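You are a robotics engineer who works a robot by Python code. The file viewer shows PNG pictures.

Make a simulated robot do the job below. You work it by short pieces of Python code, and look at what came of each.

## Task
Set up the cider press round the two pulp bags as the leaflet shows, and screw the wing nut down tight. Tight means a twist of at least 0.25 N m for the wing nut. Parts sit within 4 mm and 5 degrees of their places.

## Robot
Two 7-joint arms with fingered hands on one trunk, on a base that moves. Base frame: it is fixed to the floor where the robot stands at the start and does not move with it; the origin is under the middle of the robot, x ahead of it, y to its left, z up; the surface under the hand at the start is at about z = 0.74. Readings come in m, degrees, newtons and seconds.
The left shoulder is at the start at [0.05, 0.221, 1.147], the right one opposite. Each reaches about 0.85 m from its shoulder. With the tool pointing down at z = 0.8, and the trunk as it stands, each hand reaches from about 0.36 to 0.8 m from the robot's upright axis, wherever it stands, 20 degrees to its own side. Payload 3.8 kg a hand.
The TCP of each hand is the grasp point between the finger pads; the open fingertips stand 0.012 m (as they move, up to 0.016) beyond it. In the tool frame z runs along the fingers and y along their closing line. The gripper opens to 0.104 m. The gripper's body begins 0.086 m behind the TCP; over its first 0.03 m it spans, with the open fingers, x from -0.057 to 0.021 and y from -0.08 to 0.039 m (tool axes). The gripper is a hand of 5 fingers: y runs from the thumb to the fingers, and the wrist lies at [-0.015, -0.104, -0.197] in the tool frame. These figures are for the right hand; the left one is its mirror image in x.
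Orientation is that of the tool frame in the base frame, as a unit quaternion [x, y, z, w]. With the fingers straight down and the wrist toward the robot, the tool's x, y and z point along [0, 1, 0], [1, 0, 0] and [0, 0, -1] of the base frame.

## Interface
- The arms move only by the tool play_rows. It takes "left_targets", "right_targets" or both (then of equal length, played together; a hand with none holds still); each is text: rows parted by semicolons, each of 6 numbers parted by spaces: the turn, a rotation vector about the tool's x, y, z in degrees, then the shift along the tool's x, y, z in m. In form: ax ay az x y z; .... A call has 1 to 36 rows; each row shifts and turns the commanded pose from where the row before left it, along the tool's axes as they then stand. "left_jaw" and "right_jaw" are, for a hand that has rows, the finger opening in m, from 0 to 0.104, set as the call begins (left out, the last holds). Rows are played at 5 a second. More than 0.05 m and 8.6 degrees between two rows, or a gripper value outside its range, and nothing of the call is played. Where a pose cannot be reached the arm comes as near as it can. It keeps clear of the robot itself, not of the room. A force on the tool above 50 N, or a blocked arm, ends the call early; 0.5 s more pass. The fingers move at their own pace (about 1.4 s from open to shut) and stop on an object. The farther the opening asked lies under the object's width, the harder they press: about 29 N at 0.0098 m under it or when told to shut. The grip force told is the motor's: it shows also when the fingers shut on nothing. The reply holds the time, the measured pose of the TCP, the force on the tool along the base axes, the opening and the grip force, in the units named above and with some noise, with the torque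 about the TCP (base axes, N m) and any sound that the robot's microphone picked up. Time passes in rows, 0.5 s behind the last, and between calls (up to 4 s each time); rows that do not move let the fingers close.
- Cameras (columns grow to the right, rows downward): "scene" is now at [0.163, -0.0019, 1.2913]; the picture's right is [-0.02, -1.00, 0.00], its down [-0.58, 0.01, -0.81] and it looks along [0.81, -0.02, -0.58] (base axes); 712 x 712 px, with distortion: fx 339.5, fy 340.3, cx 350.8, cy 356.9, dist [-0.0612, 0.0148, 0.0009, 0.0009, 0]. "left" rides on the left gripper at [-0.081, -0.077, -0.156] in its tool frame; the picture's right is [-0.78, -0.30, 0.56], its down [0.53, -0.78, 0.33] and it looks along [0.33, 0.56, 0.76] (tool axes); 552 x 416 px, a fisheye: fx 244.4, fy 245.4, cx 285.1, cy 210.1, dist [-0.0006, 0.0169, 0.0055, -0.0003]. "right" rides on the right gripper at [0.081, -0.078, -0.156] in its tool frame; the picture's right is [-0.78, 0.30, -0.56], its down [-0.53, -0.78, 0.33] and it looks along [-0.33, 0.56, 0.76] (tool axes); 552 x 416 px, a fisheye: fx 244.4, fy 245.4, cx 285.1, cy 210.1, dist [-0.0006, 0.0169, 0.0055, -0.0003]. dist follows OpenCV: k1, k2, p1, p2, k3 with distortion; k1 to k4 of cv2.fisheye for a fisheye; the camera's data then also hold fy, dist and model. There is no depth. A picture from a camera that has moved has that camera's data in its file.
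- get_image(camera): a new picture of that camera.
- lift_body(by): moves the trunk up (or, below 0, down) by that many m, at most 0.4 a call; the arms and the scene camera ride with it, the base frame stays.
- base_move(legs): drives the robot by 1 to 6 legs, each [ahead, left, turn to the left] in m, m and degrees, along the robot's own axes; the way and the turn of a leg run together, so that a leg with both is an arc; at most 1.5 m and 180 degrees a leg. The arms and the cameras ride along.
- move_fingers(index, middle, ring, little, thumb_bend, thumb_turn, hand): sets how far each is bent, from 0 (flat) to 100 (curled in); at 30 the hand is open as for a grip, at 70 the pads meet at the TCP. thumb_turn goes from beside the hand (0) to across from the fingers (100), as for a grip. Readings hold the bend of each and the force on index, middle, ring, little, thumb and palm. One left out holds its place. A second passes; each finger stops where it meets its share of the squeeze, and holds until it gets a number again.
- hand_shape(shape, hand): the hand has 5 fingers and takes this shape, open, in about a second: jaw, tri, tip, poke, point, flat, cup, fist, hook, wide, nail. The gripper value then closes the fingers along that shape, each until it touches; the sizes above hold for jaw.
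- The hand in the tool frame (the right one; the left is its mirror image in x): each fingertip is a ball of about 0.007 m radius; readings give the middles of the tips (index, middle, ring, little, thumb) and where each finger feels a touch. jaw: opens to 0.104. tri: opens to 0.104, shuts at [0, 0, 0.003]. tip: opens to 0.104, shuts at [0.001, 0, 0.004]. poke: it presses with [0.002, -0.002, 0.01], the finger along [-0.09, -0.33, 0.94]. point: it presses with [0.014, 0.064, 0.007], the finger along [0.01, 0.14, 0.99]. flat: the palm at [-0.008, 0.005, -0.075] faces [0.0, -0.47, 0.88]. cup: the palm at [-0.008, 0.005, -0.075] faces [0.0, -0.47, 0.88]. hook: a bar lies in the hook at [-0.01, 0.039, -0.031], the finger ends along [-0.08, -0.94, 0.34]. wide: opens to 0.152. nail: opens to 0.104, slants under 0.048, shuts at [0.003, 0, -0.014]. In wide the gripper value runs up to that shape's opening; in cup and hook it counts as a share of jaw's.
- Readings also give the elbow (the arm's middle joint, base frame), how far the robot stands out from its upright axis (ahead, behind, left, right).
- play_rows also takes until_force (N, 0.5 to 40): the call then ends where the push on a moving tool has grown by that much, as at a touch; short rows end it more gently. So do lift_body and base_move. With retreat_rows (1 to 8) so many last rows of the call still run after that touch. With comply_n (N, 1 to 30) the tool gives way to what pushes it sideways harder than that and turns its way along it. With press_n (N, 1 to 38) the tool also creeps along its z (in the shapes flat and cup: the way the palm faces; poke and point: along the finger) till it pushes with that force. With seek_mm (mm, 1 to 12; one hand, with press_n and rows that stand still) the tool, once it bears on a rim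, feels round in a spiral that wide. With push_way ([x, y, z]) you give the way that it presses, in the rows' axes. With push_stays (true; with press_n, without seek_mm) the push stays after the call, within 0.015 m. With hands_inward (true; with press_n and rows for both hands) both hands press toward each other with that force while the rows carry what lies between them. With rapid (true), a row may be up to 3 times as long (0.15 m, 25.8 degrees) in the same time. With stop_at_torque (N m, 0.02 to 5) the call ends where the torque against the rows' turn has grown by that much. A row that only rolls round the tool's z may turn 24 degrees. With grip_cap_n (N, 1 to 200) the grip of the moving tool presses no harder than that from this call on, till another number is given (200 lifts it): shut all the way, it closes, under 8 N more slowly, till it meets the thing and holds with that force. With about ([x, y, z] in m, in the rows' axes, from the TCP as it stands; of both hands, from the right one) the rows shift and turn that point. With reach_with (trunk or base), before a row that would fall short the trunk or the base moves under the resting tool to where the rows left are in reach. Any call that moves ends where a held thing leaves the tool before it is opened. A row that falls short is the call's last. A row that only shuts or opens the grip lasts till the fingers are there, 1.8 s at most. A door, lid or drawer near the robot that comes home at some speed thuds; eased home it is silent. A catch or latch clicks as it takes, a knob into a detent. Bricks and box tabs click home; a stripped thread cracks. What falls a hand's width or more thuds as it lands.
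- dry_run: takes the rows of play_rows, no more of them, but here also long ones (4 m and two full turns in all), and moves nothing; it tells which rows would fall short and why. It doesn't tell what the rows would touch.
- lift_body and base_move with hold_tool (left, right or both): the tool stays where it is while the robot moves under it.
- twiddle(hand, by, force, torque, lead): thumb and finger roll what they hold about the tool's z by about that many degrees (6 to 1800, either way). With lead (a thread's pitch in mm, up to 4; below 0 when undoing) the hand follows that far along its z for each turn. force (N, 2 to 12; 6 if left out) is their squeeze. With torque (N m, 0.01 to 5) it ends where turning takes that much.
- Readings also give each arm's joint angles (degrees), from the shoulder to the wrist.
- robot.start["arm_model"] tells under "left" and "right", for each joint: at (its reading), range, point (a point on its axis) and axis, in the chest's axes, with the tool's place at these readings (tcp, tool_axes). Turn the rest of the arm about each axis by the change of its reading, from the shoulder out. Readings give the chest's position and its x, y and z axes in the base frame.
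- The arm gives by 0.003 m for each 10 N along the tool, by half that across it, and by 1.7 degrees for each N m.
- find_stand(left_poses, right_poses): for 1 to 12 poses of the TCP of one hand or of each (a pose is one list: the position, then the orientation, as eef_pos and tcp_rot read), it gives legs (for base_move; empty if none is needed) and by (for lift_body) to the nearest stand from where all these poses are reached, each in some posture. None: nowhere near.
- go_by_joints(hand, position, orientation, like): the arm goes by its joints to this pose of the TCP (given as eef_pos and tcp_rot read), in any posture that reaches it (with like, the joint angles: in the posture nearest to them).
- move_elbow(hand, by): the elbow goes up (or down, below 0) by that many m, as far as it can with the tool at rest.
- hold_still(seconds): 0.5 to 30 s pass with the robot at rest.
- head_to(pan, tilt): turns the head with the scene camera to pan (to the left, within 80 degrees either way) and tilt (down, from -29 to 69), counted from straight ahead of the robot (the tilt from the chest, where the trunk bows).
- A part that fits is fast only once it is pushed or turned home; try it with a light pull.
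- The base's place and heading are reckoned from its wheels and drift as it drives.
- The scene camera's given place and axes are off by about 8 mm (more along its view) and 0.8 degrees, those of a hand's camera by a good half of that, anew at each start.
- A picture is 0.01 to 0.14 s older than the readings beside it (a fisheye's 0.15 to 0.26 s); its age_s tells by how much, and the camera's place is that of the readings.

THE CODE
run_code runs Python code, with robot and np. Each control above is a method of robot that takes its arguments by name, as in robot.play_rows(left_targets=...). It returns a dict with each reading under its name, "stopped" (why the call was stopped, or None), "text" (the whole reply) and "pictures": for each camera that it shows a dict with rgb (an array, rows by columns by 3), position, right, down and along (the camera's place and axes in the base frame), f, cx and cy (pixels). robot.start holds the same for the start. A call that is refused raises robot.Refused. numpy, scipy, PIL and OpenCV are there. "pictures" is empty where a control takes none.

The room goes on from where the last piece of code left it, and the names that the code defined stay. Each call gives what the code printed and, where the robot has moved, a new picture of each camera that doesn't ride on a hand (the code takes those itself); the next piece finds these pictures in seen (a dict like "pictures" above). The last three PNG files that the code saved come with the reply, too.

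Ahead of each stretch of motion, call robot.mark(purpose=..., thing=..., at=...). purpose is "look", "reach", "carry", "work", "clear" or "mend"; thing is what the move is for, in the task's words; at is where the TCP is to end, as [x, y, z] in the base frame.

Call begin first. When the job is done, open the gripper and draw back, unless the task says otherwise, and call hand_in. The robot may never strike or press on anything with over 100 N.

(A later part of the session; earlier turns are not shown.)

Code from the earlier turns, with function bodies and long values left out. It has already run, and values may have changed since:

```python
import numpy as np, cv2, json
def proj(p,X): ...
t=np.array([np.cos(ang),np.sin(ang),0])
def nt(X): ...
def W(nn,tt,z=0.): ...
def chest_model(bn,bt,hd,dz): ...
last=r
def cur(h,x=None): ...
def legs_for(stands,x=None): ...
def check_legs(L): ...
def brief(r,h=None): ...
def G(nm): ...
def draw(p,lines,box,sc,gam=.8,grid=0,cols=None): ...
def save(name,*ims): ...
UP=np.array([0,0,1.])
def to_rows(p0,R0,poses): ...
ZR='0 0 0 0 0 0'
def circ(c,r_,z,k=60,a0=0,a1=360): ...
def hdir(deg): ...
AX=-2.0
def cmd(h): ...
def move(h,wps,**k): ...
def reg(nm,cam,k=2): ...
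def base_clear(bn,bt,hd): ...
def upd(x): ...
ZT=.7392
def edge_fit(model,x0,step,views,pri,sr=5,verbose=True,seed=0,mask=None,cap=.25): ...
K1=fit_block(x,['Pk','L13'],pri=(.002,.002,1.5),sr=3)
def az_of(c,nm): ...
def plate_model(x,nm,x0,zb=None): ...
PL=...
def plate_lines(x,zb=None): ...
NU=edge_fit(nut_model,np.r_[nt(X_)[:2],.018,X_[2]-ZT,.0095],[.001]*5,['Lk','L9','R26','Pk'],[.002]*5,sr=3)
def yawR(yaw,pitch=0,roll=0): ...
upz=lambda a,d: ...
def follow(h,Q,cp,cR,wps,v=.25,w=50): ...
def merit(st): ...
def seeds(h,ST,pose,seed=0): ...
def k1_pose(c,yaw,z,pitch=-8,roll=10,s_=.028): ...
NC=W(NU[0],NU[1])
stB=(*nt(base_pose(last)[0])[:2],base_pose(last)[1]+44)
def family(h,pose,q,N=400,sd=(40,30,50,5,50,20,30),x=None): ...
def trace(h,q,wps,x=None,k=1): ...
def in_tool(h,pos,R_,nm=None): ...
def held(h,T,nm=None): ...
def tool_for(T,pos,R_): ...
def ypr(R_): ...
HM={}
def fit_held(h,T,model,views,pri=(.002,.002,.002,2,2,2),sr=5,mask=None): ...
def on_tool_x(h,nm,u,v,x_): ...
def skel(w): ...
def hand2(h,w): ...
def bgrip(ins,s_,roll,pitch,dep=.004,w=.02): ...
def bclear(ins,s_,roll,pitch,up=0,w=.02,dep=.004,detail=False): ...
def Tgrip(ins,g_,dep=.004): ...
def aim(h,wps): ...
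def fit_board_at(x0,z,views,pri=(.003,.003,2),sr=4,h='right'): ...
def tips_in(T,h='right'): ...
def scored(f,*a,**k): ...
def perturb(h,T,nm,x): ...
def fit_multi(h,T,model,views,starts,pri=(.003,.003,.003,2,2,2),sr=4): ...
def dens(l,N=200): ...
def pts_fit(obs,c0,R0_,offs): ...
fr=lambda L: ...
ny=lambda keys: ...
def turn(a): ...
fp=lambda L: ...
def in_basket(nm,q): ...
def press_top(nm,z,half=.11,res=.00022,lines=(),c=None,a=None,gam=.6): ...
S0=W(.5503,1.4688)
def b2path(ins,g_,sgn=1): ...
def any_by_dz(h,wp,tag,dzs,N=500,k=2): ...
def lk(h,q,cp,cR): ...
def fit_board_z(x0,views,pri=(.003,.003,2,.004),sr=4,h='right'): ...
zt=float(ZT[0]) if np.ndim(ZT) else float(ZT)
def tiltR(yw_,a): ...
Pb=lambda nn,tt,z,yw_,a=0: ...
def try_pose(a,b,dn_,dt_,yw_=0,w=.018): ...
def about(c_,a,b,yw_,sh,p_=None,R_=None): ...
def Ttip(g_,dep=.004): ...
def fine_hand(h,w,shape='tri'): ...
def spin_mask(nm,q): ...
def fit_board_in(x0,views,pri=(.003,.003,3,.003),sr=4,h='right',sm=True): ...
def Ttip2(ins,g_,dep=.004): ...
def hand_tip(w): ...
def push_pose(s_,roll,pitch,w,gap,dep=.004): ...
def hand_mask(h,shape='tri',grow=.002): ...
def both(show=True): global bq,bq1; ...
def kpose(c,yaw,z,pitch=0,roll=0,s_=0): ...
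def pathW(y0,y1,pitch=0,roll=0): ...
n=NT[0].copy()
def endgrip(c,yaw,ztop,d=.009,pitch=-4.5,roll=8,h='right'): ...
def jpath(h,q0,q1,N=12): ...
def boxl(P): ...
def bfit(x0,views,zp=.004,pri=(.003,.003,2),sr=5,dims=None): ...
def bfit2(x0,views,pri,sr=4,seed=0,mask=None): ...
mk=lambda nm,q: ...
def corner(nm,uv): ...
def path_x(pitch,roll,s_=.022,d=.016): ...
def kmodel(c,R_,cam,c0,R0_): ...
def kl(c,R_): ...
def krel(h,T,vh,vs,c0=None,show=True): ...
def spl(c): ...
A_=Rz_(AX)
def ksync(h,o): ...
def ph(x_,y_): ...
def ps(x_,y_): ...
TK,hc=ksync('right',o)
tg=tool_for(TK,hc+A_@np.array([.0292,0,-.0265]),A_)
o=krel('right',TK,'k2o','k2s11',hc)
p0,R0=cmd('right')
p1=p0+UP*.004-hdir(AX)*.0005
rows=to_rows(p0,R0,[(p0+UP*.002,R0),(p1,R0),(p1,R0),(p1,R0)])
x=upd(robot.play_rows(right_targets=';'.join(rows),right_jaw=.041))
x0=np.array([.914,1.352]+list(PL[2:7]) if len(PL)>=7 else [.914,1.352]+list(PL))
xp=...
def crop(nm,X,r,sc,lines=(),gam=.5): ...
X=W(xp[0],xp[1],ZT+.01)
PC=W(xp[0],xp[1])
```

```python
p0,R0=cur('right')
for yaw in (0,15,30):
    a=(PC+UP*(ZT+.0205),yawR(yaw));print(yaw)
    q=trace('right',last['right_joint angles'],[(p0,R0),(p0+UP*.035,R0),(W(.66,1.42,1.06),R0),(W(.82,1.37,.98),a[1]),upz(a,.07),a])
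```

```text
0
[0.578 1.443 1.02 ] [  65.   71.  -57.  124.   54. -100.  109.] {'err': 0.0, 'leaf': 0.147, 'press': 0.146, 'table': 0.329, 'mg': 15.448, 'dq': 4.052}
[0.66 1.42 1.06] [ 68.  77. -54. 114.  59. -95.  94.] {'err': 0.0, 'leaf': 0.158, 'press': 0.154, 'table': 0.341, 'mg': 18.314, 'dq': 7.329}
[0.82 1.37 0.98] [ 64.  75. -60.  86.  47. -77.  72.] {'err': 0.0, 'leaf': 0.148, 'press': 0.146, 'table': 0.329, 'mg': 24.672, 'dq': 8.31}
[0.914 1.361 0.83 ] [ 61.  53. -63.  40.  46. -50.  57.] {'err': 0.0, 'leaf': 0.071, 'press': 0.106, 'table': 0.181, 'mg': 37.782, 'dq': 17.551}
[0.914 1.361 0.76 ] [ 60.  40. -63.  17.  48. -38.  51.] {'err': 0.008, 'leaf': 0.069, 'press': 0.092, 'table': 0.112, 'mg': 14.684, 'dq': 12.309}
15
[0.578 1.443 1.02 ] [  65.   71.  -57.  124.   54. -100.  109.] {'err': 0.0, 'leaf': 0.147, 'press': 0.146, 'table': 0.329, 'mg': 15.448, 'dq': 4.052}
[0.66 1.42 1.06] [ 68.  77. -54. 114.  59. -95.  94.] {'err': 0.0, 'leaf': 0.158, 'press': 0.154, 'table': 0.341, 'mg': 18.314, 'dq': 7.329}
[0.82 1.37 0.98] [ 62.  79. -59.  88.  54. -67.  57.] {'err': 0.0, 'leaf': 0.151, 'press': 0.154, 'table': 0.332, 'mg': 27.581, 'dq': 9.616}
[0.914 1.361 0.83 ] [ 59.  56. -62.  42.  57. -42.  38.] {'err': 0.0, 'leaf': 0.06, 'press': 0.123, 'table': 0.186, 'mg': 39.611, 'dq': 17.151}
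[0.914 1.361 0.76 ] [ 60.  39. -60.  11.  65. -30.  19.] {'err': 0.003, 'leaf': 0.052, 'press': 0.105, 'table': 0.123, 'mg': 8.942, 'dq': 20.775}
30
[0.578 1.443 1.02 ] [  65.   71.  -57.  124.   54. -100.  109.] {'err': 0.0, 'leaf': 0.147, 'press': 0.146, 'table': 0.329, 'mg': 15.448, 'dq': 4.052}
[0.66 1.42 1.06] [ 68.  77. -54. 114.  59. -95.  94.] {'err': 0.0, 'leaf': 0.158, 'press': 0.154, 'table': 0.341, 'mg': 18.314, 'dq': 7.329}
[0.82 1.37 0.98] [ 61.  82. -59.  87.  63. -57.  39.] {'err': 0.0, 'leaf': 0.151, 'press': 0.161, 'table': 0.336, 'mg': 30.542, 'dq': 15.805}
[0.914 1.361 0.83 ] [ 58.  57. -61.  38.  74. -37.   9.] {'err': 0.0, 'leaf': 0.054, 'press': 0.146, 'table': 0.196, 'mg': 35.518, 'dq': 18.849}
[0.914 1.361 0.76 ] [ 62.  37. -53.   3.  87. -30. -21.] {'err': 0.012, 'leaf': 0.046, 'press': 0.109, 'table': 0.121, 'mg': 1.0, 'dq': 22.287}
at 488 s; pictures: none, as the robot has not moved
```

```python
def fake(dz):
    cp,cR=chest_model(*stB,dz);return {'chest position':cp.tolist(),'chest axes':cR.T.tolist()}
print(chest_model(*stB,.065)[0],last['chest position'])
for dz in (.03,0.,-.03):
  for yaw in (5,20):
    a=(PC+UP*(ZT+.0205),yawR(yaw));wp=[(W(.84,1.37,.94),a[1]),upz(a,.07),a]
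    Q,cp,cR,el=family('right',wp[0],[55,70,-50,85,55,-70,55],N=300,x=fake(dz));Q2,s2=follow('right',Q,cp,cR,wp);print(dz,yaw)
    for q3 in (-70,-50,-30,-10):
        ok=np.where((abs(Q[:,2]-q3)<5)&(Q[:,5]<0))[0]
        if len(ok): i=ok[0];print('  ',Q[i].round(),Q2[i].round(),el[i,2].round(3),{k_:round(float(v_[i]),3) for k_,v_ in s2.items() if k_ in('err','leaf','press','mg')})
```

```text
[0.8933 0.822  1.2179] [0.8911, 0.8193, 1.2191]
0.03 5
   [ 71.  77. -66.  84.  51. -71.  65.] [ 62.  54. -71.  39.  53. -42.  54.] 1.15 {'err': 0.0, 'leaf': 0.035, 'press': 0.108, 'mg': 36.553}
   [ 56.  75. -47.  84.  47. -74.  63.] [ 55.  51. -51.  39.  43. -45.  50.] 1.129 {'err': 0.0, 'leaf': 0.032, 'press': 0.108, 'mg': 36.557}
   [ 44.  70. -30.  84.  42. -77.  59.] [ 50.  48. -36.  39.  34. -48.  45.] 1.104 {'err': 0.0, 'leaf': 0.029, 'press': 0.109, 'mg': 36.561}
   [ 36.  62. -15.  84.  34. -82.  53.] [ 47.  45. -23.  39.  26. -50.  41.] 1.069 {'err': 0.0, 'leaf': 0.03, 'press': 0.109, 'mg': 36.565}
0.03 20
   [ 71.  81. -67.  85.  59. -60.  49.] [ 61.  56. -70.  38.  68. -34.  30.] 1.156 {'err': 0.0, 'leaf': 0.022, 'press': 0.128, 'mg': 36.14}
   [ 60.  80. -54.  85.  57. -62.  48.] [ 56.  55. -58.  38.  61. -37.  27.] 1.146 {'err': 0.0, 'leaf': 0.019, 'press': 0.128, 'mg': 36.141}
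   [ 40.  74. -28.  85.  52. -67.  44.] [ 48.  50. -34.  38.  47. -42.  22.] 1.116 {'err': 0.0, 'leaf': 0.018, 'press': 0.128, 'mg': 36.146}
   [ 32.  68. -14.  85.  46. -72.  40.] [ 46.  47. -23.  38.  40. -44.  19.] 1.086 {'err': 0.0, 'leaf': 0.017, 'press': 0.129, 'mg': 36.149}
0.0 5
   [ 78.  79. -68.  87.  53. -74.  64.] [ 66.  61. -74.  49.  54. -46.  58.] 1.129 {'err': 0.0, 'leaf': 0.017, 'press': 0.108, 'mg': 47.054}
   [ 59.  77. -45.  87.  49. -77.  61.] [ 55.  58. -51.  49.  44. -50.  52.] 1.108 {'err': 0.0, 'leaf': 0.012, 'press': 0.108, 'mg': 43.393}
   [ 48.  73. -29.  87.  44. -80.  58.] [ 49.  54. -35.  49.  36. -53.  48.] 1.085 {'err': 0.0, 'leaf': 0.012, 'press': 0.109, 'mg': 39.97}
   [ 40.  65. -14.  87.  37. -85.  53.] [ 45.  50. -22.  49.  28. -56.  43.] 1.052 {'err': 0.0, 'leaf': 0.015, 'press': 0.109, 'mg': 35.761}
0.0 20
   [ 75.  83. -65.  87.  61. -64.  48.] [ 64.  63. -71.  49.  65. -38.  35.] 1.132 {'err': 0.0, 'leaf': 0.004, 'press': 0.128, 'mg': 46.837}
   [ 60.  81. -49.  87.  59. -66.  46.] [ 55.  61. -53.  49.  58. -42.  32.] 1.121 {'err': 0.0, 'leaf': -0.0, 'press': 0.128, 'mg': 46.841}
   [ 43.  77. -27.  87.  54. -70.  44.] [ 46.  56. -33.  49.  48. -46.  27.] 1.098 {'err': 0.0, 'leaf': -0.001, 'press': 0.128, 'mg': 46.845}
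   [ 35.  71. -13.  87.  48. -75.  40.] [ 43.  52. -21.  49.  41. -49.  23.] 1.069 {'err': 0.0, 'leaf': 0.001, 'press': 0.128, 'mg': 45.129}
-0.03 5
   [ 82.  81. -66.  88.  55. -78.  62.] [ 70.  66. -73.  57.  54. -50.  59.] 1.103 {'err': 0.0, 'leaf': 0.001, 'press': 0.108, 'mg': 43.144}
   [ 67.  79. -47.  88.  52. -80.  60.] [ 58.  64. -53.  57.  46. -54.  55.] 1.088 {'err': 0.0, 'leaf': -0.002, 'press': 0.108, 'mg': 40.446}
   [ 52.  74. -28.  88.  46. -84.  57.] [ 49.  59. -34.  57.  38. -58.  50.] 1.063 {'err': 0.0, 'leaf': -0.002, 'press': 0.109, 'mg': 36.589}
   [ 44.  68. -14.  88.  40. -88.  52.] [ 45.  54. -22.  57.  31. -60.  45.] 1.034 {'err': 0.0, 'leaf': 0.001, 'press': 0.109, 'mg': 32.59}
-0.03 20
   [ 83.  84. -67.  89.  62. -68.  46.] [ 70.  69. -75.  57.  66. -41.  38.] 1.108 {'err': 0.0, 'leaf': -0.008, 'press': 0.128, 'mg': 52.693}
   [ 65.  83. -48.  89.  61. -70.  45.] [ 57.  67. -54.  57.  59. -45.  35.] 1.098 {'err': 0.0, 'leaf': -0.014, 'press': 0.128, 'mg': 50.424}
   [ 47.  79. -26.  89.  56. -73.  43.] [ 46.  61. -31.  57.  49. -50.  30.] 1.077 {'err': 0.0, 'leaf': -0.016, 'press': 0.128, 'mg': 46.244}
   [ 39.  73. -11.  89.  51. -78.  39.] [ 42.  57. -20.  57.  43. -53.  26.] 1.049 {'err': 0.0, 'leaf': -0.015, 'press': 0.128, 'mg': 41.81}
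at 488 s; pictures: none, as the robot has not moved
```

```python
p0,R0=cmd('right');a=(PC+UP*(ZT+.0205),yawR(0))
x=move('right',[(p0+UP*.012-hdir(AX)*.0005,R0),(p0+UP*.04,R0),(W(.64,1.425,1.06),R0)],v=[.04,.1,.15],quiet=True,acc=1);reg('k2q','right')
robot.mark(purpose='reach',thing='plate',at=list(a[0]))
x=move('right',[(W(.80,1.385,1.0),a[1]),(W(.895,1.365,.885),a[1])],jaw=.062,v=.2,quiet=True)
x=upd(robot.lift_body(by=-.028));brief(x,'right')
reg('pl1','right');reg('k2s13','scene')
xp1=edge_fit(plate_model,xp,[.001]*7,['pl1'],[.008,.008,.001,.001,.001,.001,.001],6)
save('a.png',draw(G('pl1'),[],(0,0,552,416),1,.7),crop('pl1',X,60,5),crop('pl1',X,60,5,plate_lines(xp1)))
```

```text
t 493.2 stopped None base [0.0747 1.2168] 58.1 chest [0.8955, 0.8205, 1.1902]
right nt [0.895  1.3643 0.8583] F [0.2, 0.2, -0.8] M [0.02, -0.02, -0.01] w 0.0621 g 0.1 [0.1, 0.0, 0.0, 0.0, 0.1, 0.0] q [44.5, 54.3, -25.5, 60.2, 28.7, -67.3, 53.0]
edge_fit ['pl1'] [0.9138 1.3585 0.0498 0.0082 0.0202 0.0271 0.0099] score 42.1 of 113
at 493 s; pictures: scene, a.png
```

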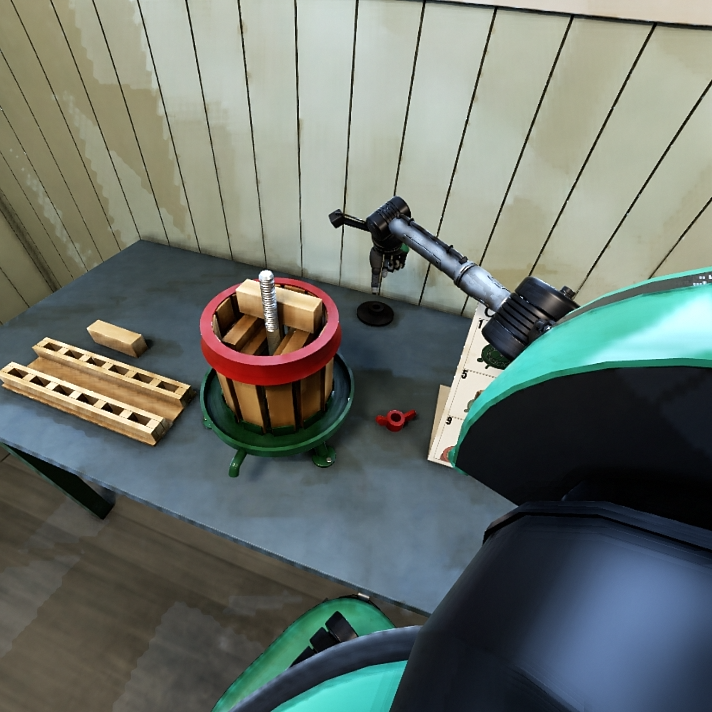

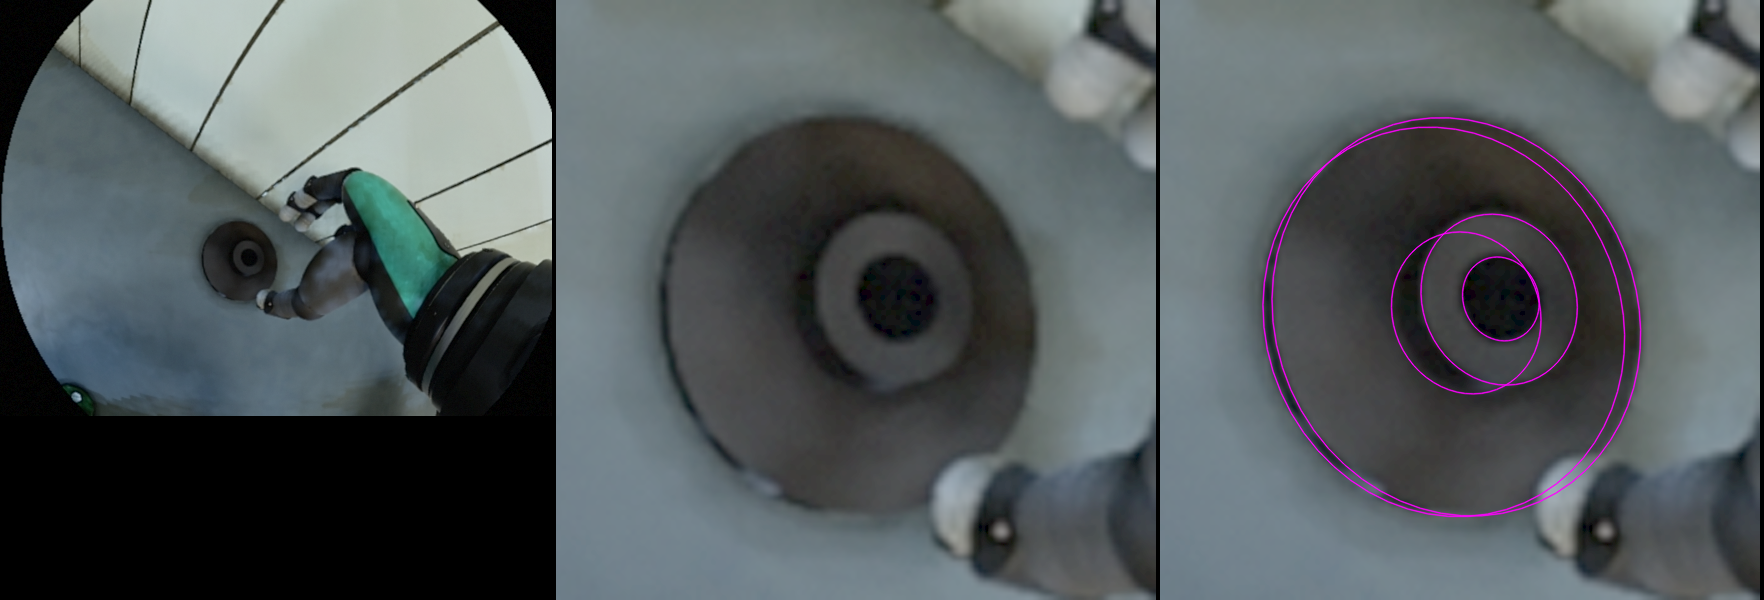

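```python
PC=W(xp1[0],xp1[1]);a=(PC+UP*(ZT+.0245),yawR(0))
q=trace('right',last['right_joint angles'],[cur('right'),upz(a,.025),a])
x=move('right',aim('right',[upz(a,.05),upz(a,.022)]),v=.1,still=1,jaw=.056)
reg('pl2','right');reg('pl2s','scene')
def pm2(x,nm,x0):
    L=plate_model(x,nm,x0,ZT+x[7]);c=W(x[0],x[1]);az=az_of(W(x0[0],x0[1]),nm);L[5]=(circ(c,x[4],ZT+x[7]+x[8],9,az-60,az+60),.7);return L
def pl2(x): L=plate_lines(x,ZT+x[7]);L[2]=circ(W(x[0],x[1]),x[4],ZT+x[7]+x[8]);return L
for v_ in ('pl1','pl2'): HM.pop(v_,None)
x0=list(xp1)+[0,.015];hm=hand_mask('right')
xa=edge_fit(pm2,x0,[.001]*9,['pl2'],[.004,.004,.0005,.001,.0005,.001,.0005,.004,.003],5,mask=hm)
xb=edge_fit(pm2,xa,[.001]*9,['pl1','pl2'],[.002,.002,.001,.001,.001,.002,.001,.004,.003],4,mask=hm)
X=W(xb[0],xb[1],ZT+.012);save('a.png',crop('pl2',X,75,4),crop('pl2',X,75,4,pl2(xb)),crop('pl2s',X,30,10))
```

```text
[0.914 1.358 0.789] [ 50.  46. -28.  40.  26. -54.  49.] {'err': 0.0, 'leaf': 0.038, 'press': 0.107, 'table': 0.142, 'mg': 38.22, 'dq': 11.14}
[0.914 1.358 0.764] [ 51.  43. -29.  33.  24. -49.  48.] {'err': 0.0, 'leaf': 0.048, 'press': 0.104, 'table': 0.117, 'mg': 30.921, 'dq': 7.299}
t 494.7 stopped None base [0.0747 1.2168] 58.1 chest [0.8975, 0.8207, 1.1897]
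right nt [0.9156 1.3575 0.7839] F [-0.4, 0.2, 0.2] M [-0.05, -0.01, 0.02] w 0.0557 g 0.1 [0.0, 0.0, 0.0, 0.1, 0.0, 0.0] q [48.8, 46.2, -27.6, 40.4, 25.3, -53.7, 48.8]
  * right joints allow a turn about the tool's z of [20.0, -40.0]
   off target mm [ 1.4 -1.5 -0.5] deg 0.23
edge_fit ['pl2'] [ 0.9148  1.3604  0.0497  0.0084  0.02    0.0272  0.0101 -0.0018  0.0125] score 60.8 of 160
edge_fit ['pl1', 'pl2'] [ 0.9154  1.3591  0.0504  0.0086  0.0201  0.026   0.0105 -0.0022  0.0103] score 99.1 of 267
at 495 s; pictures: scene, a.png
```

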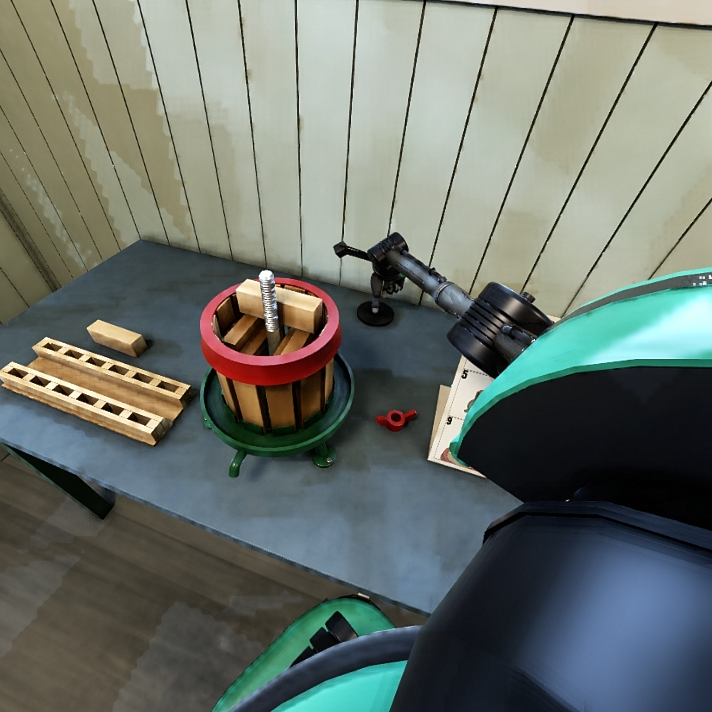

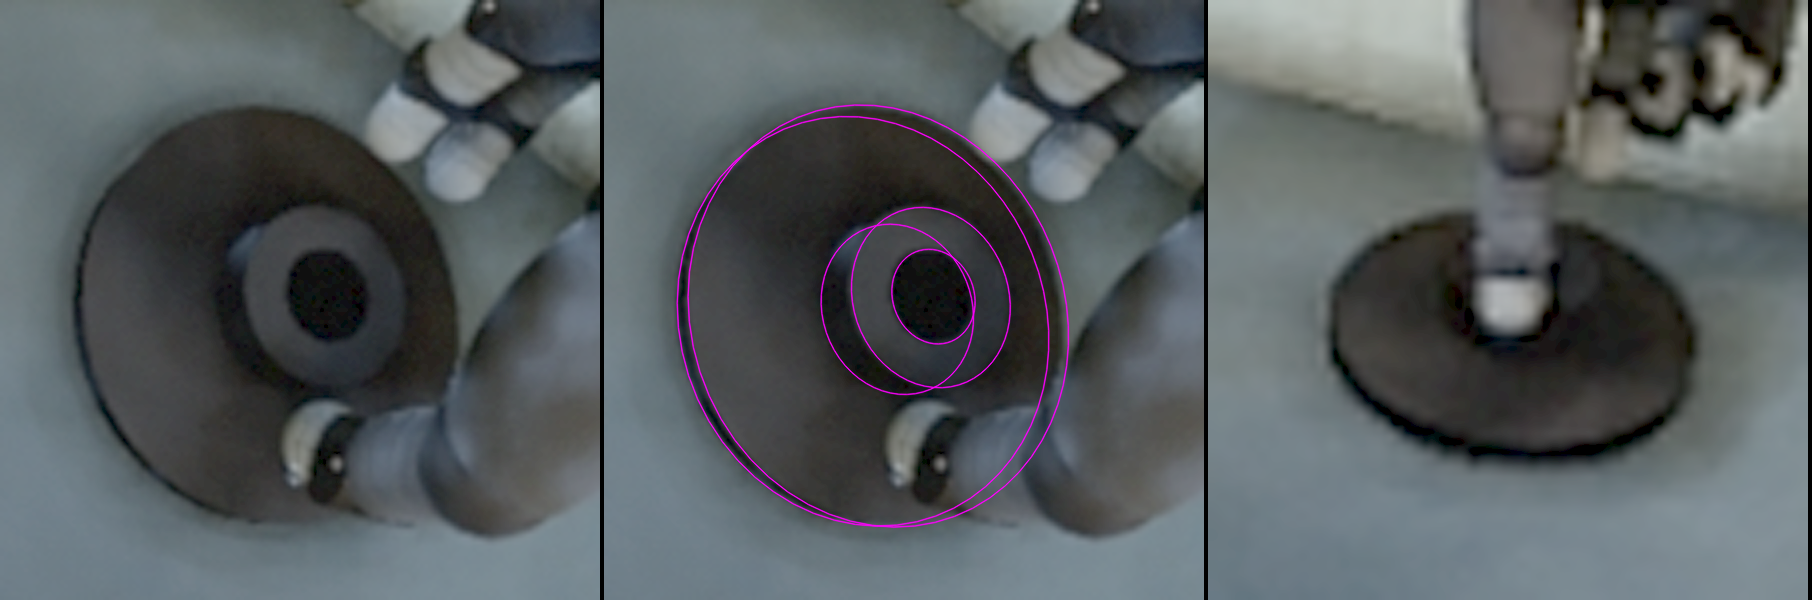

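```python
PC=W(.915,1.360);a=(PC+UP*(ZT+.016),yawR(0))
x=move('right',aim('right',[upz(a,.016),a]),v=[.03,.015],until_force=3,jaw=.052);print(x.get('right_touch'))
x=upd(robot.play_rows(right_targets=ZR+';'+ZR,right_jaw=0.,grip_cap_n=22));brief(x,'right');print(x['right_fingertips'])
reg('pl3','right');save('a.png',crop('pl3',X,90,4))
```

```text
t 497.1 stopped stopped in row 9 (right hand): the force on the tool changed by as much as was asked; the commanded pose now lies on the row's line, as far along as the tool got base [0.0747 1.2168] 58.1 chest [0.897, 0.8209, 1.1897]
right nt [0.915  1.3607 0.7606] F [0.4, 0.5, 2.5] M [-0.06, -0.04, 0.0] w 0.0518 g 0.0 [0.0, 1.8, 0.0, 0.0, 0.0, 0.0] q [51.1, 42.8, -28.4, 33.0, 23.6, -49.3, 48.1]
  * right_touch [None, [-0.0059, 0.0323, 0.0123], None, None, None]
  * right joints allow a turn about the tool's z of [10.0, -30.0]
  * stopped in row 9 (right hand) the force on the tool changed by as much as was asked; the commanded pose now lies on the row's line, as far along as the tool got
   off target mm [ 0.8 -0.6  4.4] deg 0.36
[None, [-0.0059, 0.0323, 0.0123], None, None, None]
t 498.2 stopped None base [0.0747 1.2168] 58.1 chest [0.8971, 0.8208, 1.1897]
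right nt [0.9155 1.3619 0.7629] F [1.1, -1.7, 2.8] M [-0.08, -0.09, 0.01] w 0.0328 g 14.8 [1.5, 4.0, 0.1, 0.0, 1.4, 0.0] q [51.1, 42.9, -28.4, 33.1, 23.6, -49.2, 48.2]
  * left_mean force [-0.07, -0.24, -0.32]
  * right_mean force [0.51, -0.77, 2.71]
  * right_touch [[0.0077, 0.0185, 0.0068], [-0.0076, 0.0205, 0.0104], None, None, [-0.0009, -0.0208, 0.0022]]
  * right joints allow a turn about the tool's z of [10.0, -30.0]
[[0.0089, 0.0221, 0.0055], [-0.0095, 0.0244, 0.0046], [-0.0259, -0.0083, -0.0545], [-0.036, -0.0084, -0.0614], [0.0, -0.0276, 0.0036]]
at 498 s; pictures: scene, a.png
```

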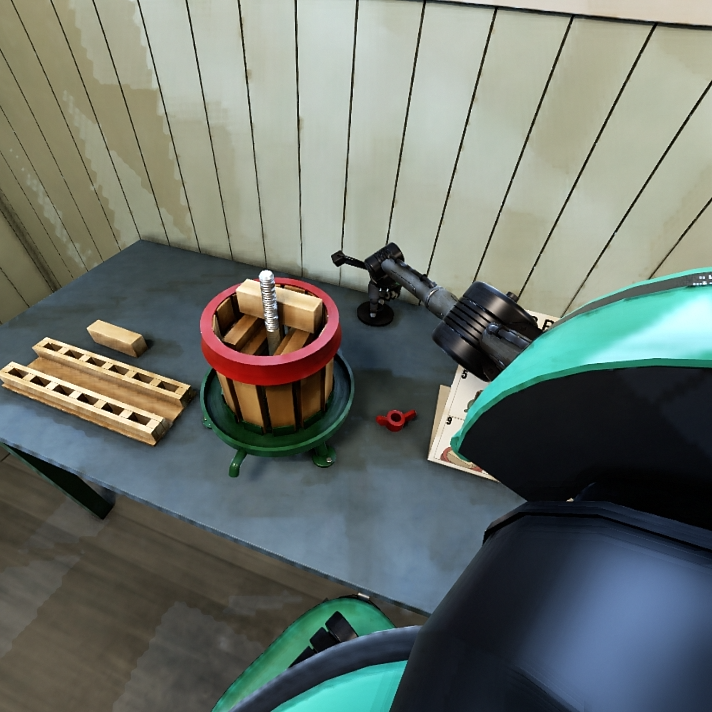

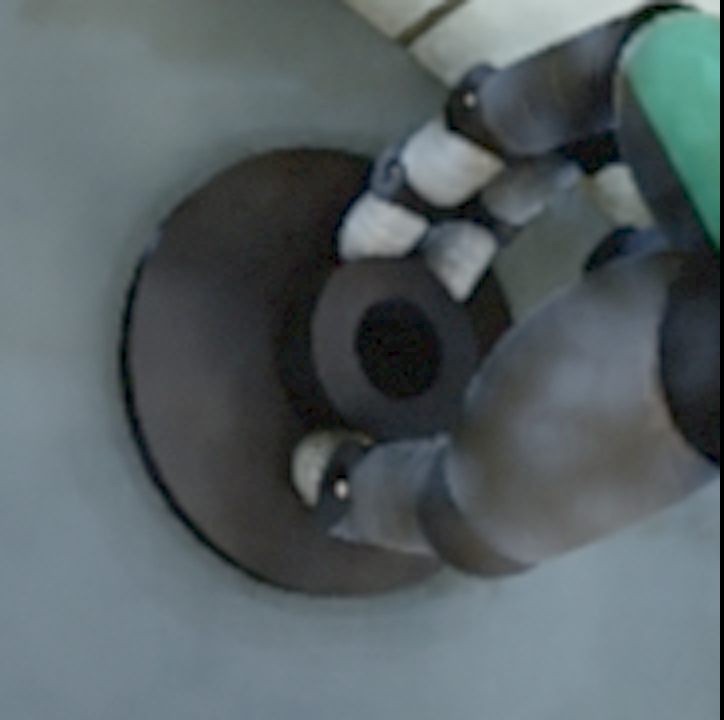

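```python
x=upd(robot.play_rows(right_targets=ZR,right_jaw=0.,grip_cap_n=22));brief(x,'right');reg('pl4','right')
robot.mark(purpose='carry',thing='plate',at=list(W(.70,1.38,1.12)))
p0,R0=cmd('right');x=move('right',[(p0+UP*.014,R0)],v=.04,still=2);print(x['right_fingertips'])
reg('pl5','right');save('a.png',crop('pl4',X,90,4),crop('pl5',X+UP*.012,90,4))
```

```text
t 498.9 stopped None base [0.0747 1.2168] 58.1 chest [0.897, 0.8209, 1.1897]
right nt [0.9145 1.3635 0.7621] F [-0.4, -0.8, 2.5] M [-0.05, -0.08, -0.05] w 0.0294 g 22.1 [14.6, 10.0, 0.1, 0.1, 21.3, 0.1] q [50.8, 43.0, -28.3, 33.6, 23.6, -49.4, 48.5]
  * left_mean force [-0.02, 0.07, -0.08]
  * right_mean force [0.82, -0.19, 2.5]
  * right_touch [[0.0069, 0.0192, 0.0062], [-0.0073, 0.0175, 0.0047], None, None, [0.0005, -0.0199, 0.0033]]
  * right joints allow a turn about the tool's z of [10.0, -30.0]
t 500.9 stopped None base [0.0747 1.2168] 58.1 chest [0.8988, 0.8195, 1.1896]
right nt [0.9133 1.3616 0.7758] F [-0.2, -0.4, -5.9] M [0.02, -0.04, 0.01] w 0.0284 g 21.7 [10.8, 10.4, 0.0, 0.1, 20.3, 0.0] q [49.4, 44.9, -27.6, 38.3, 24.3, -52.8, 48.8]
  * left_mean force [0.31, 0.06, 0.13]
  * right_mean force [-0.22, 0.13, -5.57]
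  * right_touch [[0.0065, 0.0169, 0.0044], [-0.008, 0.0188, 0.0036], None, None, [-0.0012, -0.0188, 0.0029]]
  * right joints allow a turn about the tool's z of [20.0, -40.0]
   off target mm [-0.5  0.  -0.2] deg 0.28
[[0.0086, 0.0206, 0.0034], [-0.0093, 0.0228, 0.0038], [-0.024, -0.0051, -0.0645], [-0.0365, -0.0053, -0.0701], [-0.0003, -0.0235, 0.0029]]
at 501 s; pictures: scene, a.png
```

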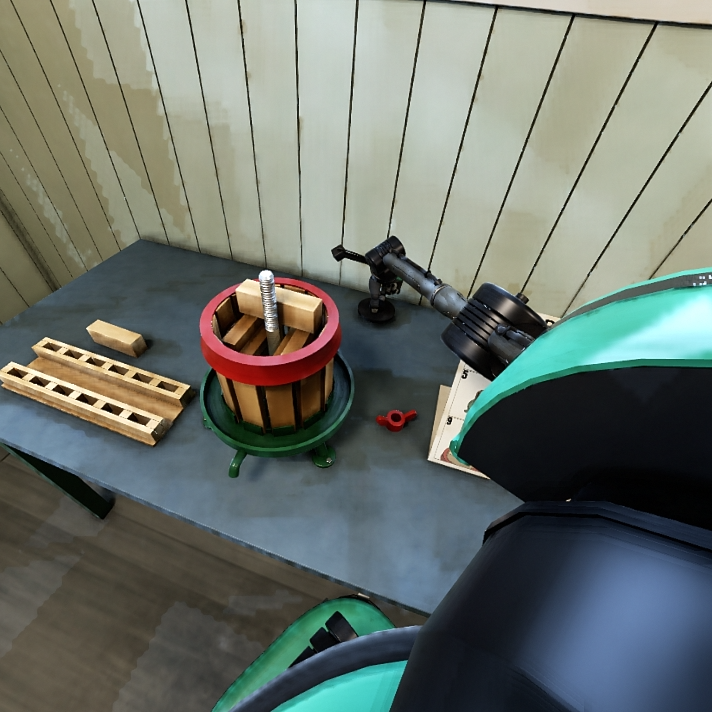

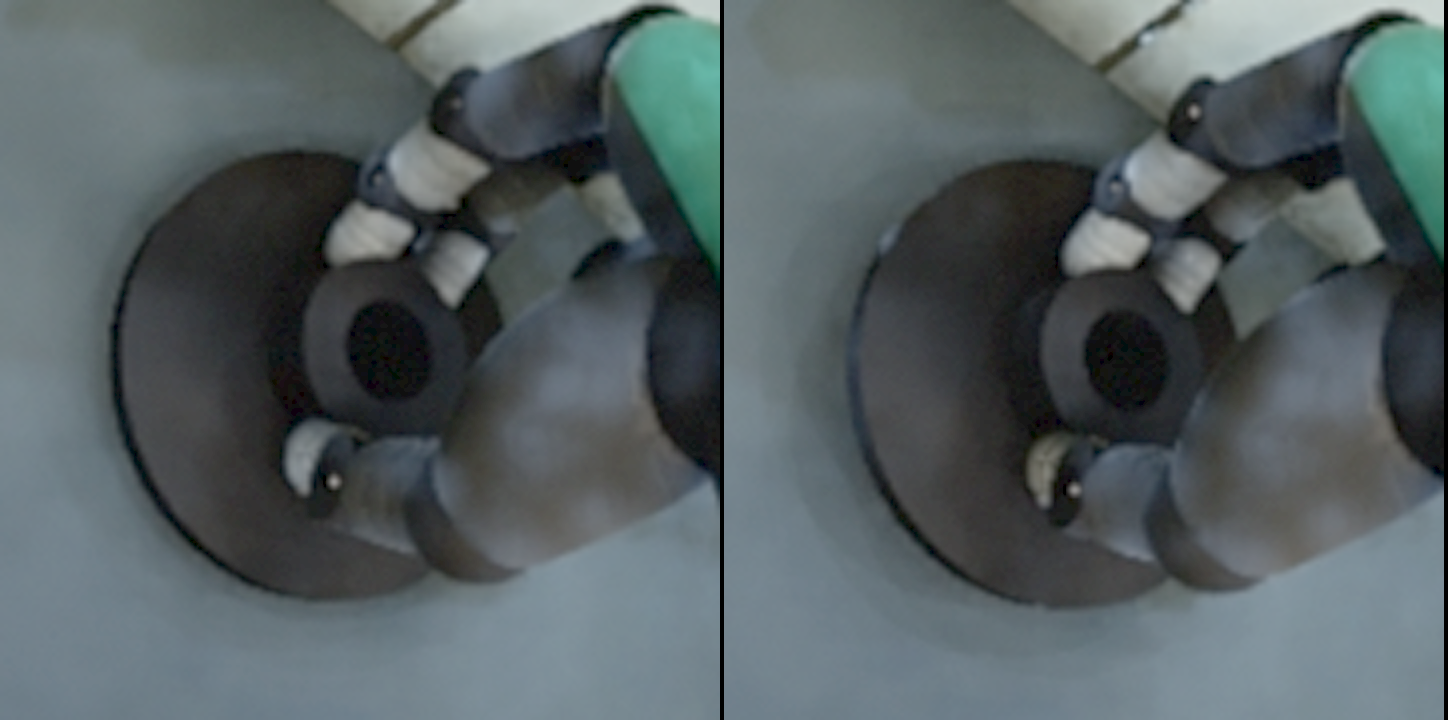

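```python
PD=dict(R=.0498,h=.0082,rh=.020,H=.0268,ro=.010,hc=.0125)
def pmodel(c,R_,cam,c0,R0_):
    v=R0_.T@(np.array(cam)-c0);az=np.degrees(np.arctan2(v@t,v@n));o_=np.zeros(3)
    L=[(circ(o_,PD['R'],PD['h'],25,az+90,az+270),1.),(circ(o_,PD['R'],0,25,az-90,az+90),1.),(circ(o_,PD['R'],PD['h'],15,az-60,az+60),.6),(circ(o_,PD['rh'],PD['H'],21),1.5),(circ(o_,PD['ro'],PD['H'],13),2.),(circ(o_,PD['rh'],PD['hc'],9,az-60,az+60),.5)]
    return [(l@R_.T+c,w_) for l,w_ in L]
def pll(c,R_): o_=np.zeros(3);return [l@R_.T+c for l in (circ(o_,PD['R'],0),circ(o_,PD['R'],PD['h']),circ(o_,PD['rh'],PD['H']),circ(o_,PD['ro'],PD['H']))]
TP0=fit_held('right',in_tool('right',PC+UP*ZT,np.eye(3),'pl4'),pmodel,['pl4'],pri=(.003,.003,.003,1,1,.01));TP=fit_held('right',TP0,pmodel,['pl5'],pri=(.002,.002,.002,3,3,.01))
print(TP0[0],TP[0]);save('a.png',crop('pl4',X,90,4,pll(*held('right',TP0,'pl4'))),crop('pl5',X+UP*.012,90,4,pll(*held('right',TP))))
print(K1,NU,nt(NC)); print(last['left_joint angles'],nt(cur('left')[0]),ypr(cur('left')[1]))
```

```text
edge_fit ['pl4'] [-0.0016  0.0021  0.0009  0.4685 -0.0423  0.0001] score 47.6 of 136
 held at [0.9134 1.3623 0.7401] (44.0, array([-0.001, -0.008]))
edge_fit ['pl5'] [ 0.0003 -0.0008 -0.0005  0.8451 -0.5574  0.0002] score 48.4 of 140
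 held at [0.9125 1.3599 0.7534] (44.0, array([-0.002, -0.018]))
[-0.0013 -0.0012  0.022 ] [-0.0017 -0.0007  0.0225]
[ 0.606   1.8914 -4.8939  0.1277  0.0345  0.0399] [0.5868 1.2475 0.0176 0.024  0.0097] [0.5868 1.2475 0.    ]
[-4.3, 48.0, 31.1, 129.7, 64.8, -79.4, -1.6] [0.0068 1.7636 1.0104] (131.1, array([0.133, 0.118]))
at 501 s; pictures: a.png
```

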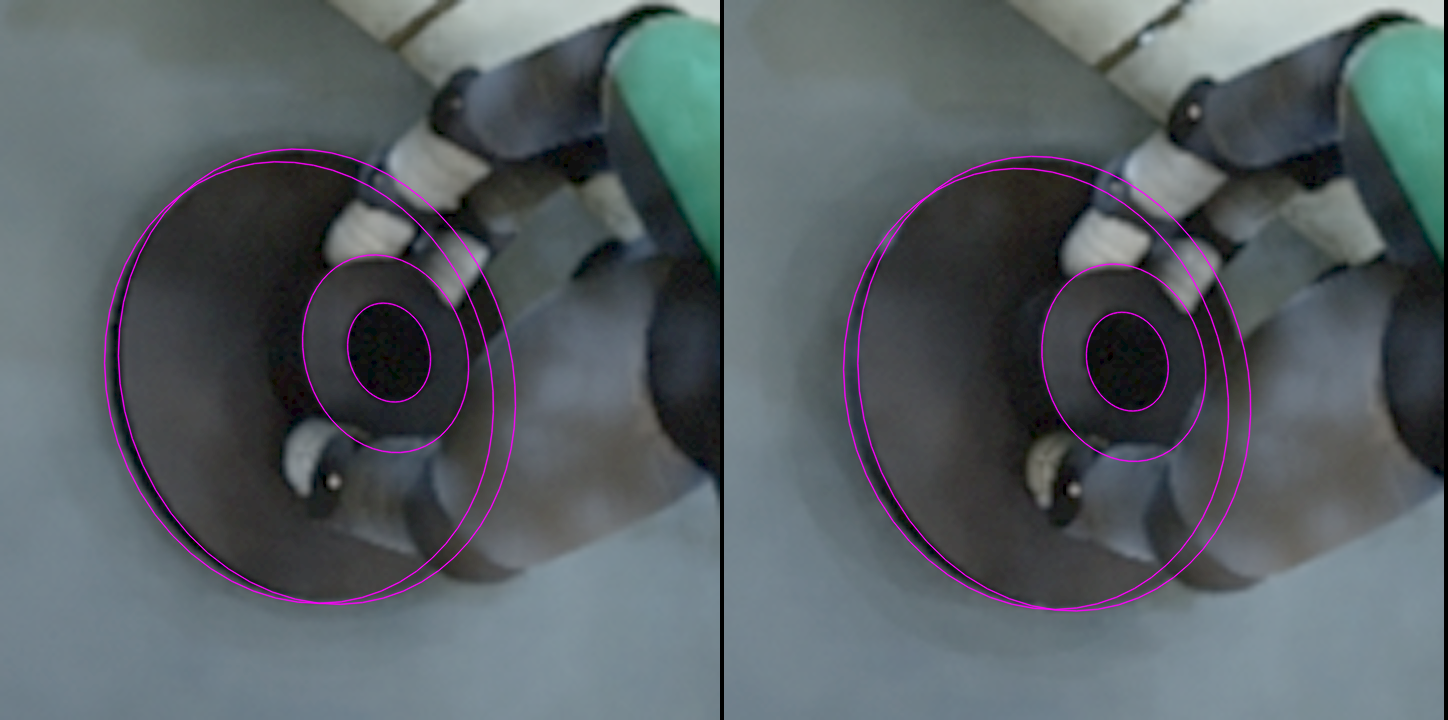

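```python
K1c=W(.603,1.895);Kf=S0*[1,1,0]-hdir(AX)*.0295
def pK1(pitch=8,roll=9,s_=.031):
    a=k1_pose(K1c,-4.9,zt+.027,pitch,roll,s_);b=k1_pose(Kf,AX,.987,pitch,roll,s_)
    return [upz(a,.08),a,upz(a,.12),(W(.53,1.72,1.03),a[1]),upz((b[0]-n*.015,b[1]),.055),b,upz(b,.1)]
def pN(y0=28,y1=70,y2=-110):
    a=(NC+UP*(ZT+.016),yawR(y0));c=S0*[1,1,0]+UP*1.07
    return [upz(a,.1),a,upz(a,.12),(W(.56,1.30,1.06),yawR((y0+y1)/2)),(c+UP*.03,yawR(y1))]+[(c,yawR(y_)) for y_ in np.linspace(y1,y2,5)]
def ev(h,wp,st,N=120):
    S_,Q0,cp,cR=seeds(h,[st]*N,wp[0])
    if not len(S_): return -1,None,None
    Q,s2=follow(h,Q0,cp,cR,wp);m=merit(s2);i=m.argmax();return round(float(m[i]),3),Q0[i].round().tolist(),{k_:round(float(v_[i]),3) for k_,v_ in s2.items()}
for st in ((.04,1.38,-8),(.04,1.42,0),(.06,1.46,0),(.0,1.42,5),(.04,1.36,10),(.04,1.36,20),(.06,1.5,-8)):
    for dz in (.04,.10):
        print(st,dz,base_clear(*st).round(3),'K1',ev('left',pK1(),(*st,dz))[0],'nut',ev('right',pN(),(*st,dz))[0],ev('right',pN(28,28,-150),(*st,dz))[0],ev('right',pN(28,110,-70),(*st,dz))[0])
```

```text
(0.04, 1.38, -8) 0.04 [0.325 0.841 0.505] K1 0.012 nut -4.861 -4.663 -1.737
(0.04, 1.38, -8) 0.1 [0.325 0.841 0.505] K1 0.02 nut -4.541 -4.598 -2.18
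(0.04, 1.42, 0) 0.04 [0.373 0.894 0.453] K1 0.03 nut -1.47 -2.624 0.013
(0.04, 1.42, 0) 0.1 [0.373 0.894 0.453] K1 0.039 nut -1.819 -2.252 0.024
(0.06, 1.46, 0) 0.04 [0.406 0.932 0.409] K1 0.022 nut 0.008 -1.049 0.029
(0.06, 1.46, 0) 0.1 [0.406 0.932 0.409] K1 0.03 nut 0.013 -1.509 0.02
(0.0, 1.42, 5) 0.04 [0.393 0.91  0.462] K1 0.06 nut -1.826 -2.458 0.024
(0.0, 1.42, 5) 0.1 [0.393 0.91  0.462] K1 -1 nut -1.343 -1.837 0.022
(0.04, 1.36, 10) 0.04 [0.333 0.855 0.499] K1 -17.984 nut -1.721 -2.594 0.022
(0.04, 1.36, 10) 0.1 [0.333 0.855 0.499] K1 -1 nut -1.965 -2.029 0.018
(0.04, 1.36, 20) 0.04 [0.352 0.85  0.494] K1 -1 nut -0.164 -0.836 0.036
(0.04, 1.36, 20) 0.1 [0.352 0.85  0.494] K1 -1 nut 0.011 -1.193 0.034
(0.06, 1.5, -8) 0.04 [0.433 0.957 0.384] K1 0.008 nut 0.007 -2.224 0.031
(0.06, 1.5, -8) 0.1 [0.433 0.957 0.384] K1 0.017 nut 0.007 -1.97 0.024
at 501 s; pictures: none, as the robot has not moved
```

```python
cN=S0*[1,1,0]+UP*1.06
def pT(y1,y2): return [(cN,yawR(y_)) for y_ in np.linspace(y1,y2,5)]
def pN0(y0,y1): return pN(y0,y1)[:6]
for st in ((.04,1.38,-8),(.04,1.44,0),(.02,1.46,5),(.04,1.5,5),(.04,1.5,15),(.0,1.5,10),(.04,1.56,10),(.0,1.56,0),(.06,1.56,20)):
    for dz in (.06,):
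        s_=(*st,dz);print(st,dz,'K1',ev('left',pK1(),s_)[0],'pick',[ev('right',pN0(y0,y1),s_,60)[0] for y0,y1 in ((28,90),(-152,-60),(208,120))],'turn',[ev('right',pT(y1,y1-180),s_,60)[0] for y1 in (170,140,110,80,50)])
```

```text
(0.04, 1.38, -8) 0.06 K1 0.014 pick [0.06, -1, -1] turn [-1, -1, -1.795, -4.624, -5.212]
(0.04, 1.44, 0) 0.06 K1 0.033 pick [0.06, -1.582, -3.487] turn [-1, 0.026, 0.015, -0.541, -2.469]
(0.02, 1.46, 5) 0.06 K1 0.056 pick [0.06, -0.601, -5.977] turn [-1, 0.027, 0.006, -0.809, -1.163]
(0.04, 1.5, 5) 0.06 K1 0.047 pick [0.06, -0.118, -0.173] turn [-4.161, 0.022, 0.003, -0.609, -0.356]
(0.04, 1.5, 15) 0.06 K1 0.06 pick [0.06, 0.02, 0.023] turn [-3.451, 0.044, -0.464, -0.135, -1.189]
(0.0, 1.5, 10) 0.06 K1 0.06 pick [0.06, -11.877, -10.37] turn [-5.249, 0.038, 0.009, -0.742, -0.282]
(0.04, 1.56, 10) 0.06 K1 0.06 pick [0.06, 0.018, 0.013] turn [-2.242, 0.026, -0.272, -0.363, -0.738]
(0.0, 1.56, 0) 0.06 K1 0.06 pick [0.06, -1, -1] turn [-1, -0.23, 0.03, -0.638, -0.234]
(0.06, 1.56, 20) 0.06 K1 0.06 pick [0.06, 0.003, 0.011] turn [-0.233, 0.007, 0.015, 0.007, -1.337]
at 501 s; pictures: none, as the robot has not moved
```

```python
for st in ((.04,1.5,15),(.03,1.5,18),(.04,1.48,18),(.05,1.52,18)):
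  for dz in (.037,.07):
    s_=(*st,dz);print(st,dz,'K1',ev('left',pK1(),s_),'\n    pick',ev('right',pN0(28,130),s_,60)[:2],'turn',[ev('right',pT(y1,y1-180),s_,80)[:2] for y1 in (150,135,120)])
p0,R0=cur('right');wpP=[(p0+UP*.06-n*.005,R0),(W(.82,1.37,.99),yawR(15)),(W(.66,1.385,1.10),yawR(50))]
q=trace('right',last['right_joint angles'],[(p0,R0)]+wpP)
L=legs_for([(.04,1.5,16)]);print(L);check_legs(L)
```

```text
(0.04, 1.5, 15) 0.037 K1 (0.06, [61.0, 46.0, -60.0, 68.0, 81.0, -39.0, -7.0], {'err': 0.0, 'leaf': 0.461, 'press': 0.144, 'table': 0.121, 'mg': 26.654, 'dq': 12.367}) 
    pick (0.058, [88.0, 89.0, -104.0, 110.0, 71.0, -33.0, 16.0]) turn [(0.025, [99.0, 39.0, -82.0, 73.0, 127.0, -104.0, -93.0]), (0.02, [103.0, 45.0, -89.0, 80.0, 131.0, -93.0, -82.0]), (-0.326, [99.0, 50.0, -83.0, 87.0, 126.0, -85.0, -67.0])]
(0.04, 1.5, 15) 0.07 K1 (0.06, [52.0, 39.0, -48.0, 60.0, 76.0, -41.0, -15.0], {'err': 0.0, 'leaf': 0.458, 'press': 0.145, 'table': 0.117, 'mg': 24.788, 'dq': 13.122}) 
    pick (0.06, [79.0, 85.0, -102.0, 105.0, 68.0, -28.0, 19.0]) turn [(0.055, [105.0, 38.0, -100.0, 71.0, 135.0, -97.0, -100.0]), (0.025, [99.0, 44.0, -91.0, 78.0, 130.0, -90.0, -85.0]), (0.029, [106.0, 49.0, -100.0, 85.0, 133.0, -78.0, -74.0])]
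(0.03, 1.5, 18) 0.037 K1 (0.06, [64.0, 39.0, -61.0, 60.0, 82.0, -41.0, -11.0], {'err': 0.0, 'leaf': 0.46, 'press': 0.144, 'table': 0.119, 'mg': 30.226, 'dq': 13.011}) 
    pick (0.053, [83.0, 93.0, -100.0, 110.0, 73.0, -32.0, 15.0]) turn [(0.024, [100.0, 43.0, -84.0, 74.0, 128.0, -104.0, -93.0]), (0.009, [102.0, 49.0, -86.0, 80.0, 129.0, -94.0, -81.0]), (-0.198, [-65.0, 126.0, 76.0, 87.0, 136.0, -79.0, -73.0])]
(0.03, 1.5, 18) 0.07 K1 (0.06, [54.0, 28.0, -40.0, 51.0, 70.0, -46.0, -22.0], {'err': 0.0, 'leaf': 0.455, 'press': 0.145, 'table': 0.114, 'mg': 24.35, 'dq': 14.528}) 
    pick (0.06, [79.0, 88.0, -103.0, 105.0, 70.0, -27.0, 18.0]) turn [(0.053, [104.0, 42.0, -99.0, 72.0, 134.0, -97.0, -100.0]), (0.017, [98.0, 48.0, -89.0, 79.0, 129.0, -91.0, -85.0]), (0.023, [107.0, 53.0, -101.0, 86.0, 133.0, -78.0, -74.0])]
(0.04, 1.48, 18) 0.037 K1 (0.06, [58.0, 37.0, -48.0, 59.0, 77.0, -46.0, -16.0], {'err': 0.0, 'leaf': 0.458, 'press': 0.145, 'table': 0.118, 'mg': 24.287, 'dq': 13.097}) 
    pick (0.058, [83.0, 92.0, -100.0, 113.0, 67.0, -33.0, 22.0]) turn [(0.023, [100.0, 42.0, -84.0, 75.0, 128.0, -102.0, -91.0]), (0.007, [101.0, 47.0, -85.0, 82.0, 129.0, -92.0, -78.0]), (-0.408, [100.0, 53.0, -83.0, 89.0, 125.0, -84.0, -65.0])]
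(0.04, 1.48, 18) 0.07 K1 (0.06, [54.0, 30.0, -39.0, 50.0, 73.0, -46.0, -25.0], {'err': 0.0, 'leaf': 0.455, 'press': 0.145, 'table': 0.113, 'mg': 24.008, 'dq': 15.025}) 
    pick (0.06, [79.0, 88.0, -103.0, 109.0, 63.0, -28.0, 26.0]) turn [(0.035, [98.0, 41.0, -89.0, 74.0, 128.0, -98.0, -95.0]), (0.014, [97.0, 46.0, -88.0, 80.0, 128.0, -89.0, -82.0]), (0.007, [101.0, 52.0, -93.0, 87.0, 128.0, -78.0, -69.0])]
(0.05, 1.52, 18) 0.037 K1 (0.06, [62.0, 43.0, -62.0, 70.0, 77.0, -39.0, -3.0], {'err': 0.0, 'leaf': 0.461, 'press': 0.144, 'table': 0.123, 'mg': 26.294, 'dq': 11.845}) 
    pick (0.054, [84.0, 98.0, -102.0, 113.0, 75.0, -31.0, 11.0]) turn [(0.019, [101.0, 49.0, -85.0, 82.0, 129.0, -103.0, -92.0]), (0.006, [-65.0, 126.0, 76.0, 87.0, 138.0, -88.0, -85.0]), (0.007, [-65.0, 121.0, 77.0, 94.0, 134.0, -80.0, -71.0])]
(0.05, 1.52, 18) 0.07 K1 (0.06, [54.0, 37.0, -52.0, 63.0, 74.0, -41.0, -10.0], {'err': 0.0, 'leaf': 0.458, 'press': 0.144, 'table': 0.119, 'mg': 24.898, 'dq': 12.66}) 
    pick (0.059, [78.0, 93.0, -103.0, 108.0, 71.0, -26.0, 14.0]) turn [(0.039, [103.0, 48.0, -96.0, 80.0, 132.0, -97.0, -97.0]), (0.007, [97.0, 54.0, -87.0, 86.0, 128.0, -91.0, -83.0]), (0.007, [-65.0, 122.0, 69.0, 92.0, 136.0, -75.0, -76.0])]
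[0.908 1.362 0.836] [ 47.  51. -25.  53.  27. -63.  50.] {'err': 0.0, 'leaf': 0.037, 'press': 0.112, 'table': 0.16, 'mg': 44.682, 'dq': 8.382}
[0.82 1.37 0.99] [ 36.  70. -15.  90.  45. -81.  47.] {'err': 0.0, 'leaf': 0.046, 'press': 0.111, 'table': 0.219, 'mg': 34.274, 'dq': 13.374}
[0.66  1.385 1.1  ] [ 11.  81.  19. 117.  73. -84.  31.] {'err': 0.0, 'leaf': 0.119, 'press': 0.183, 'table': 0.285, 'mg': 26.933, 'dq': 16.433}
[[0.1461981718147466, 0.25257619162064476, -42.1]]
0 0 [0.0747 1.2168] 58.1 [0.1705 0.6559 0.6473]
0 0.2 [0.0511 1.2701] 49.7 [0.2403 0.7163 0.594 ]
0 0.4 [0.0357 1.3264] 41.3 [0.3106 0.7822 0.5384]
0 0.6 [0.0286 1.3842] 32.8 [0.3776 0.8513 0.4813]
0 0.8 [0.03   1.4425] 24.4 [0.4348 0.9215 0.4237]
0 1 [0.04 1.5 ] 16.0 [0.4805 0.9906 0.3669]
at 501 s; pictures: none, as the robot has not moved
```

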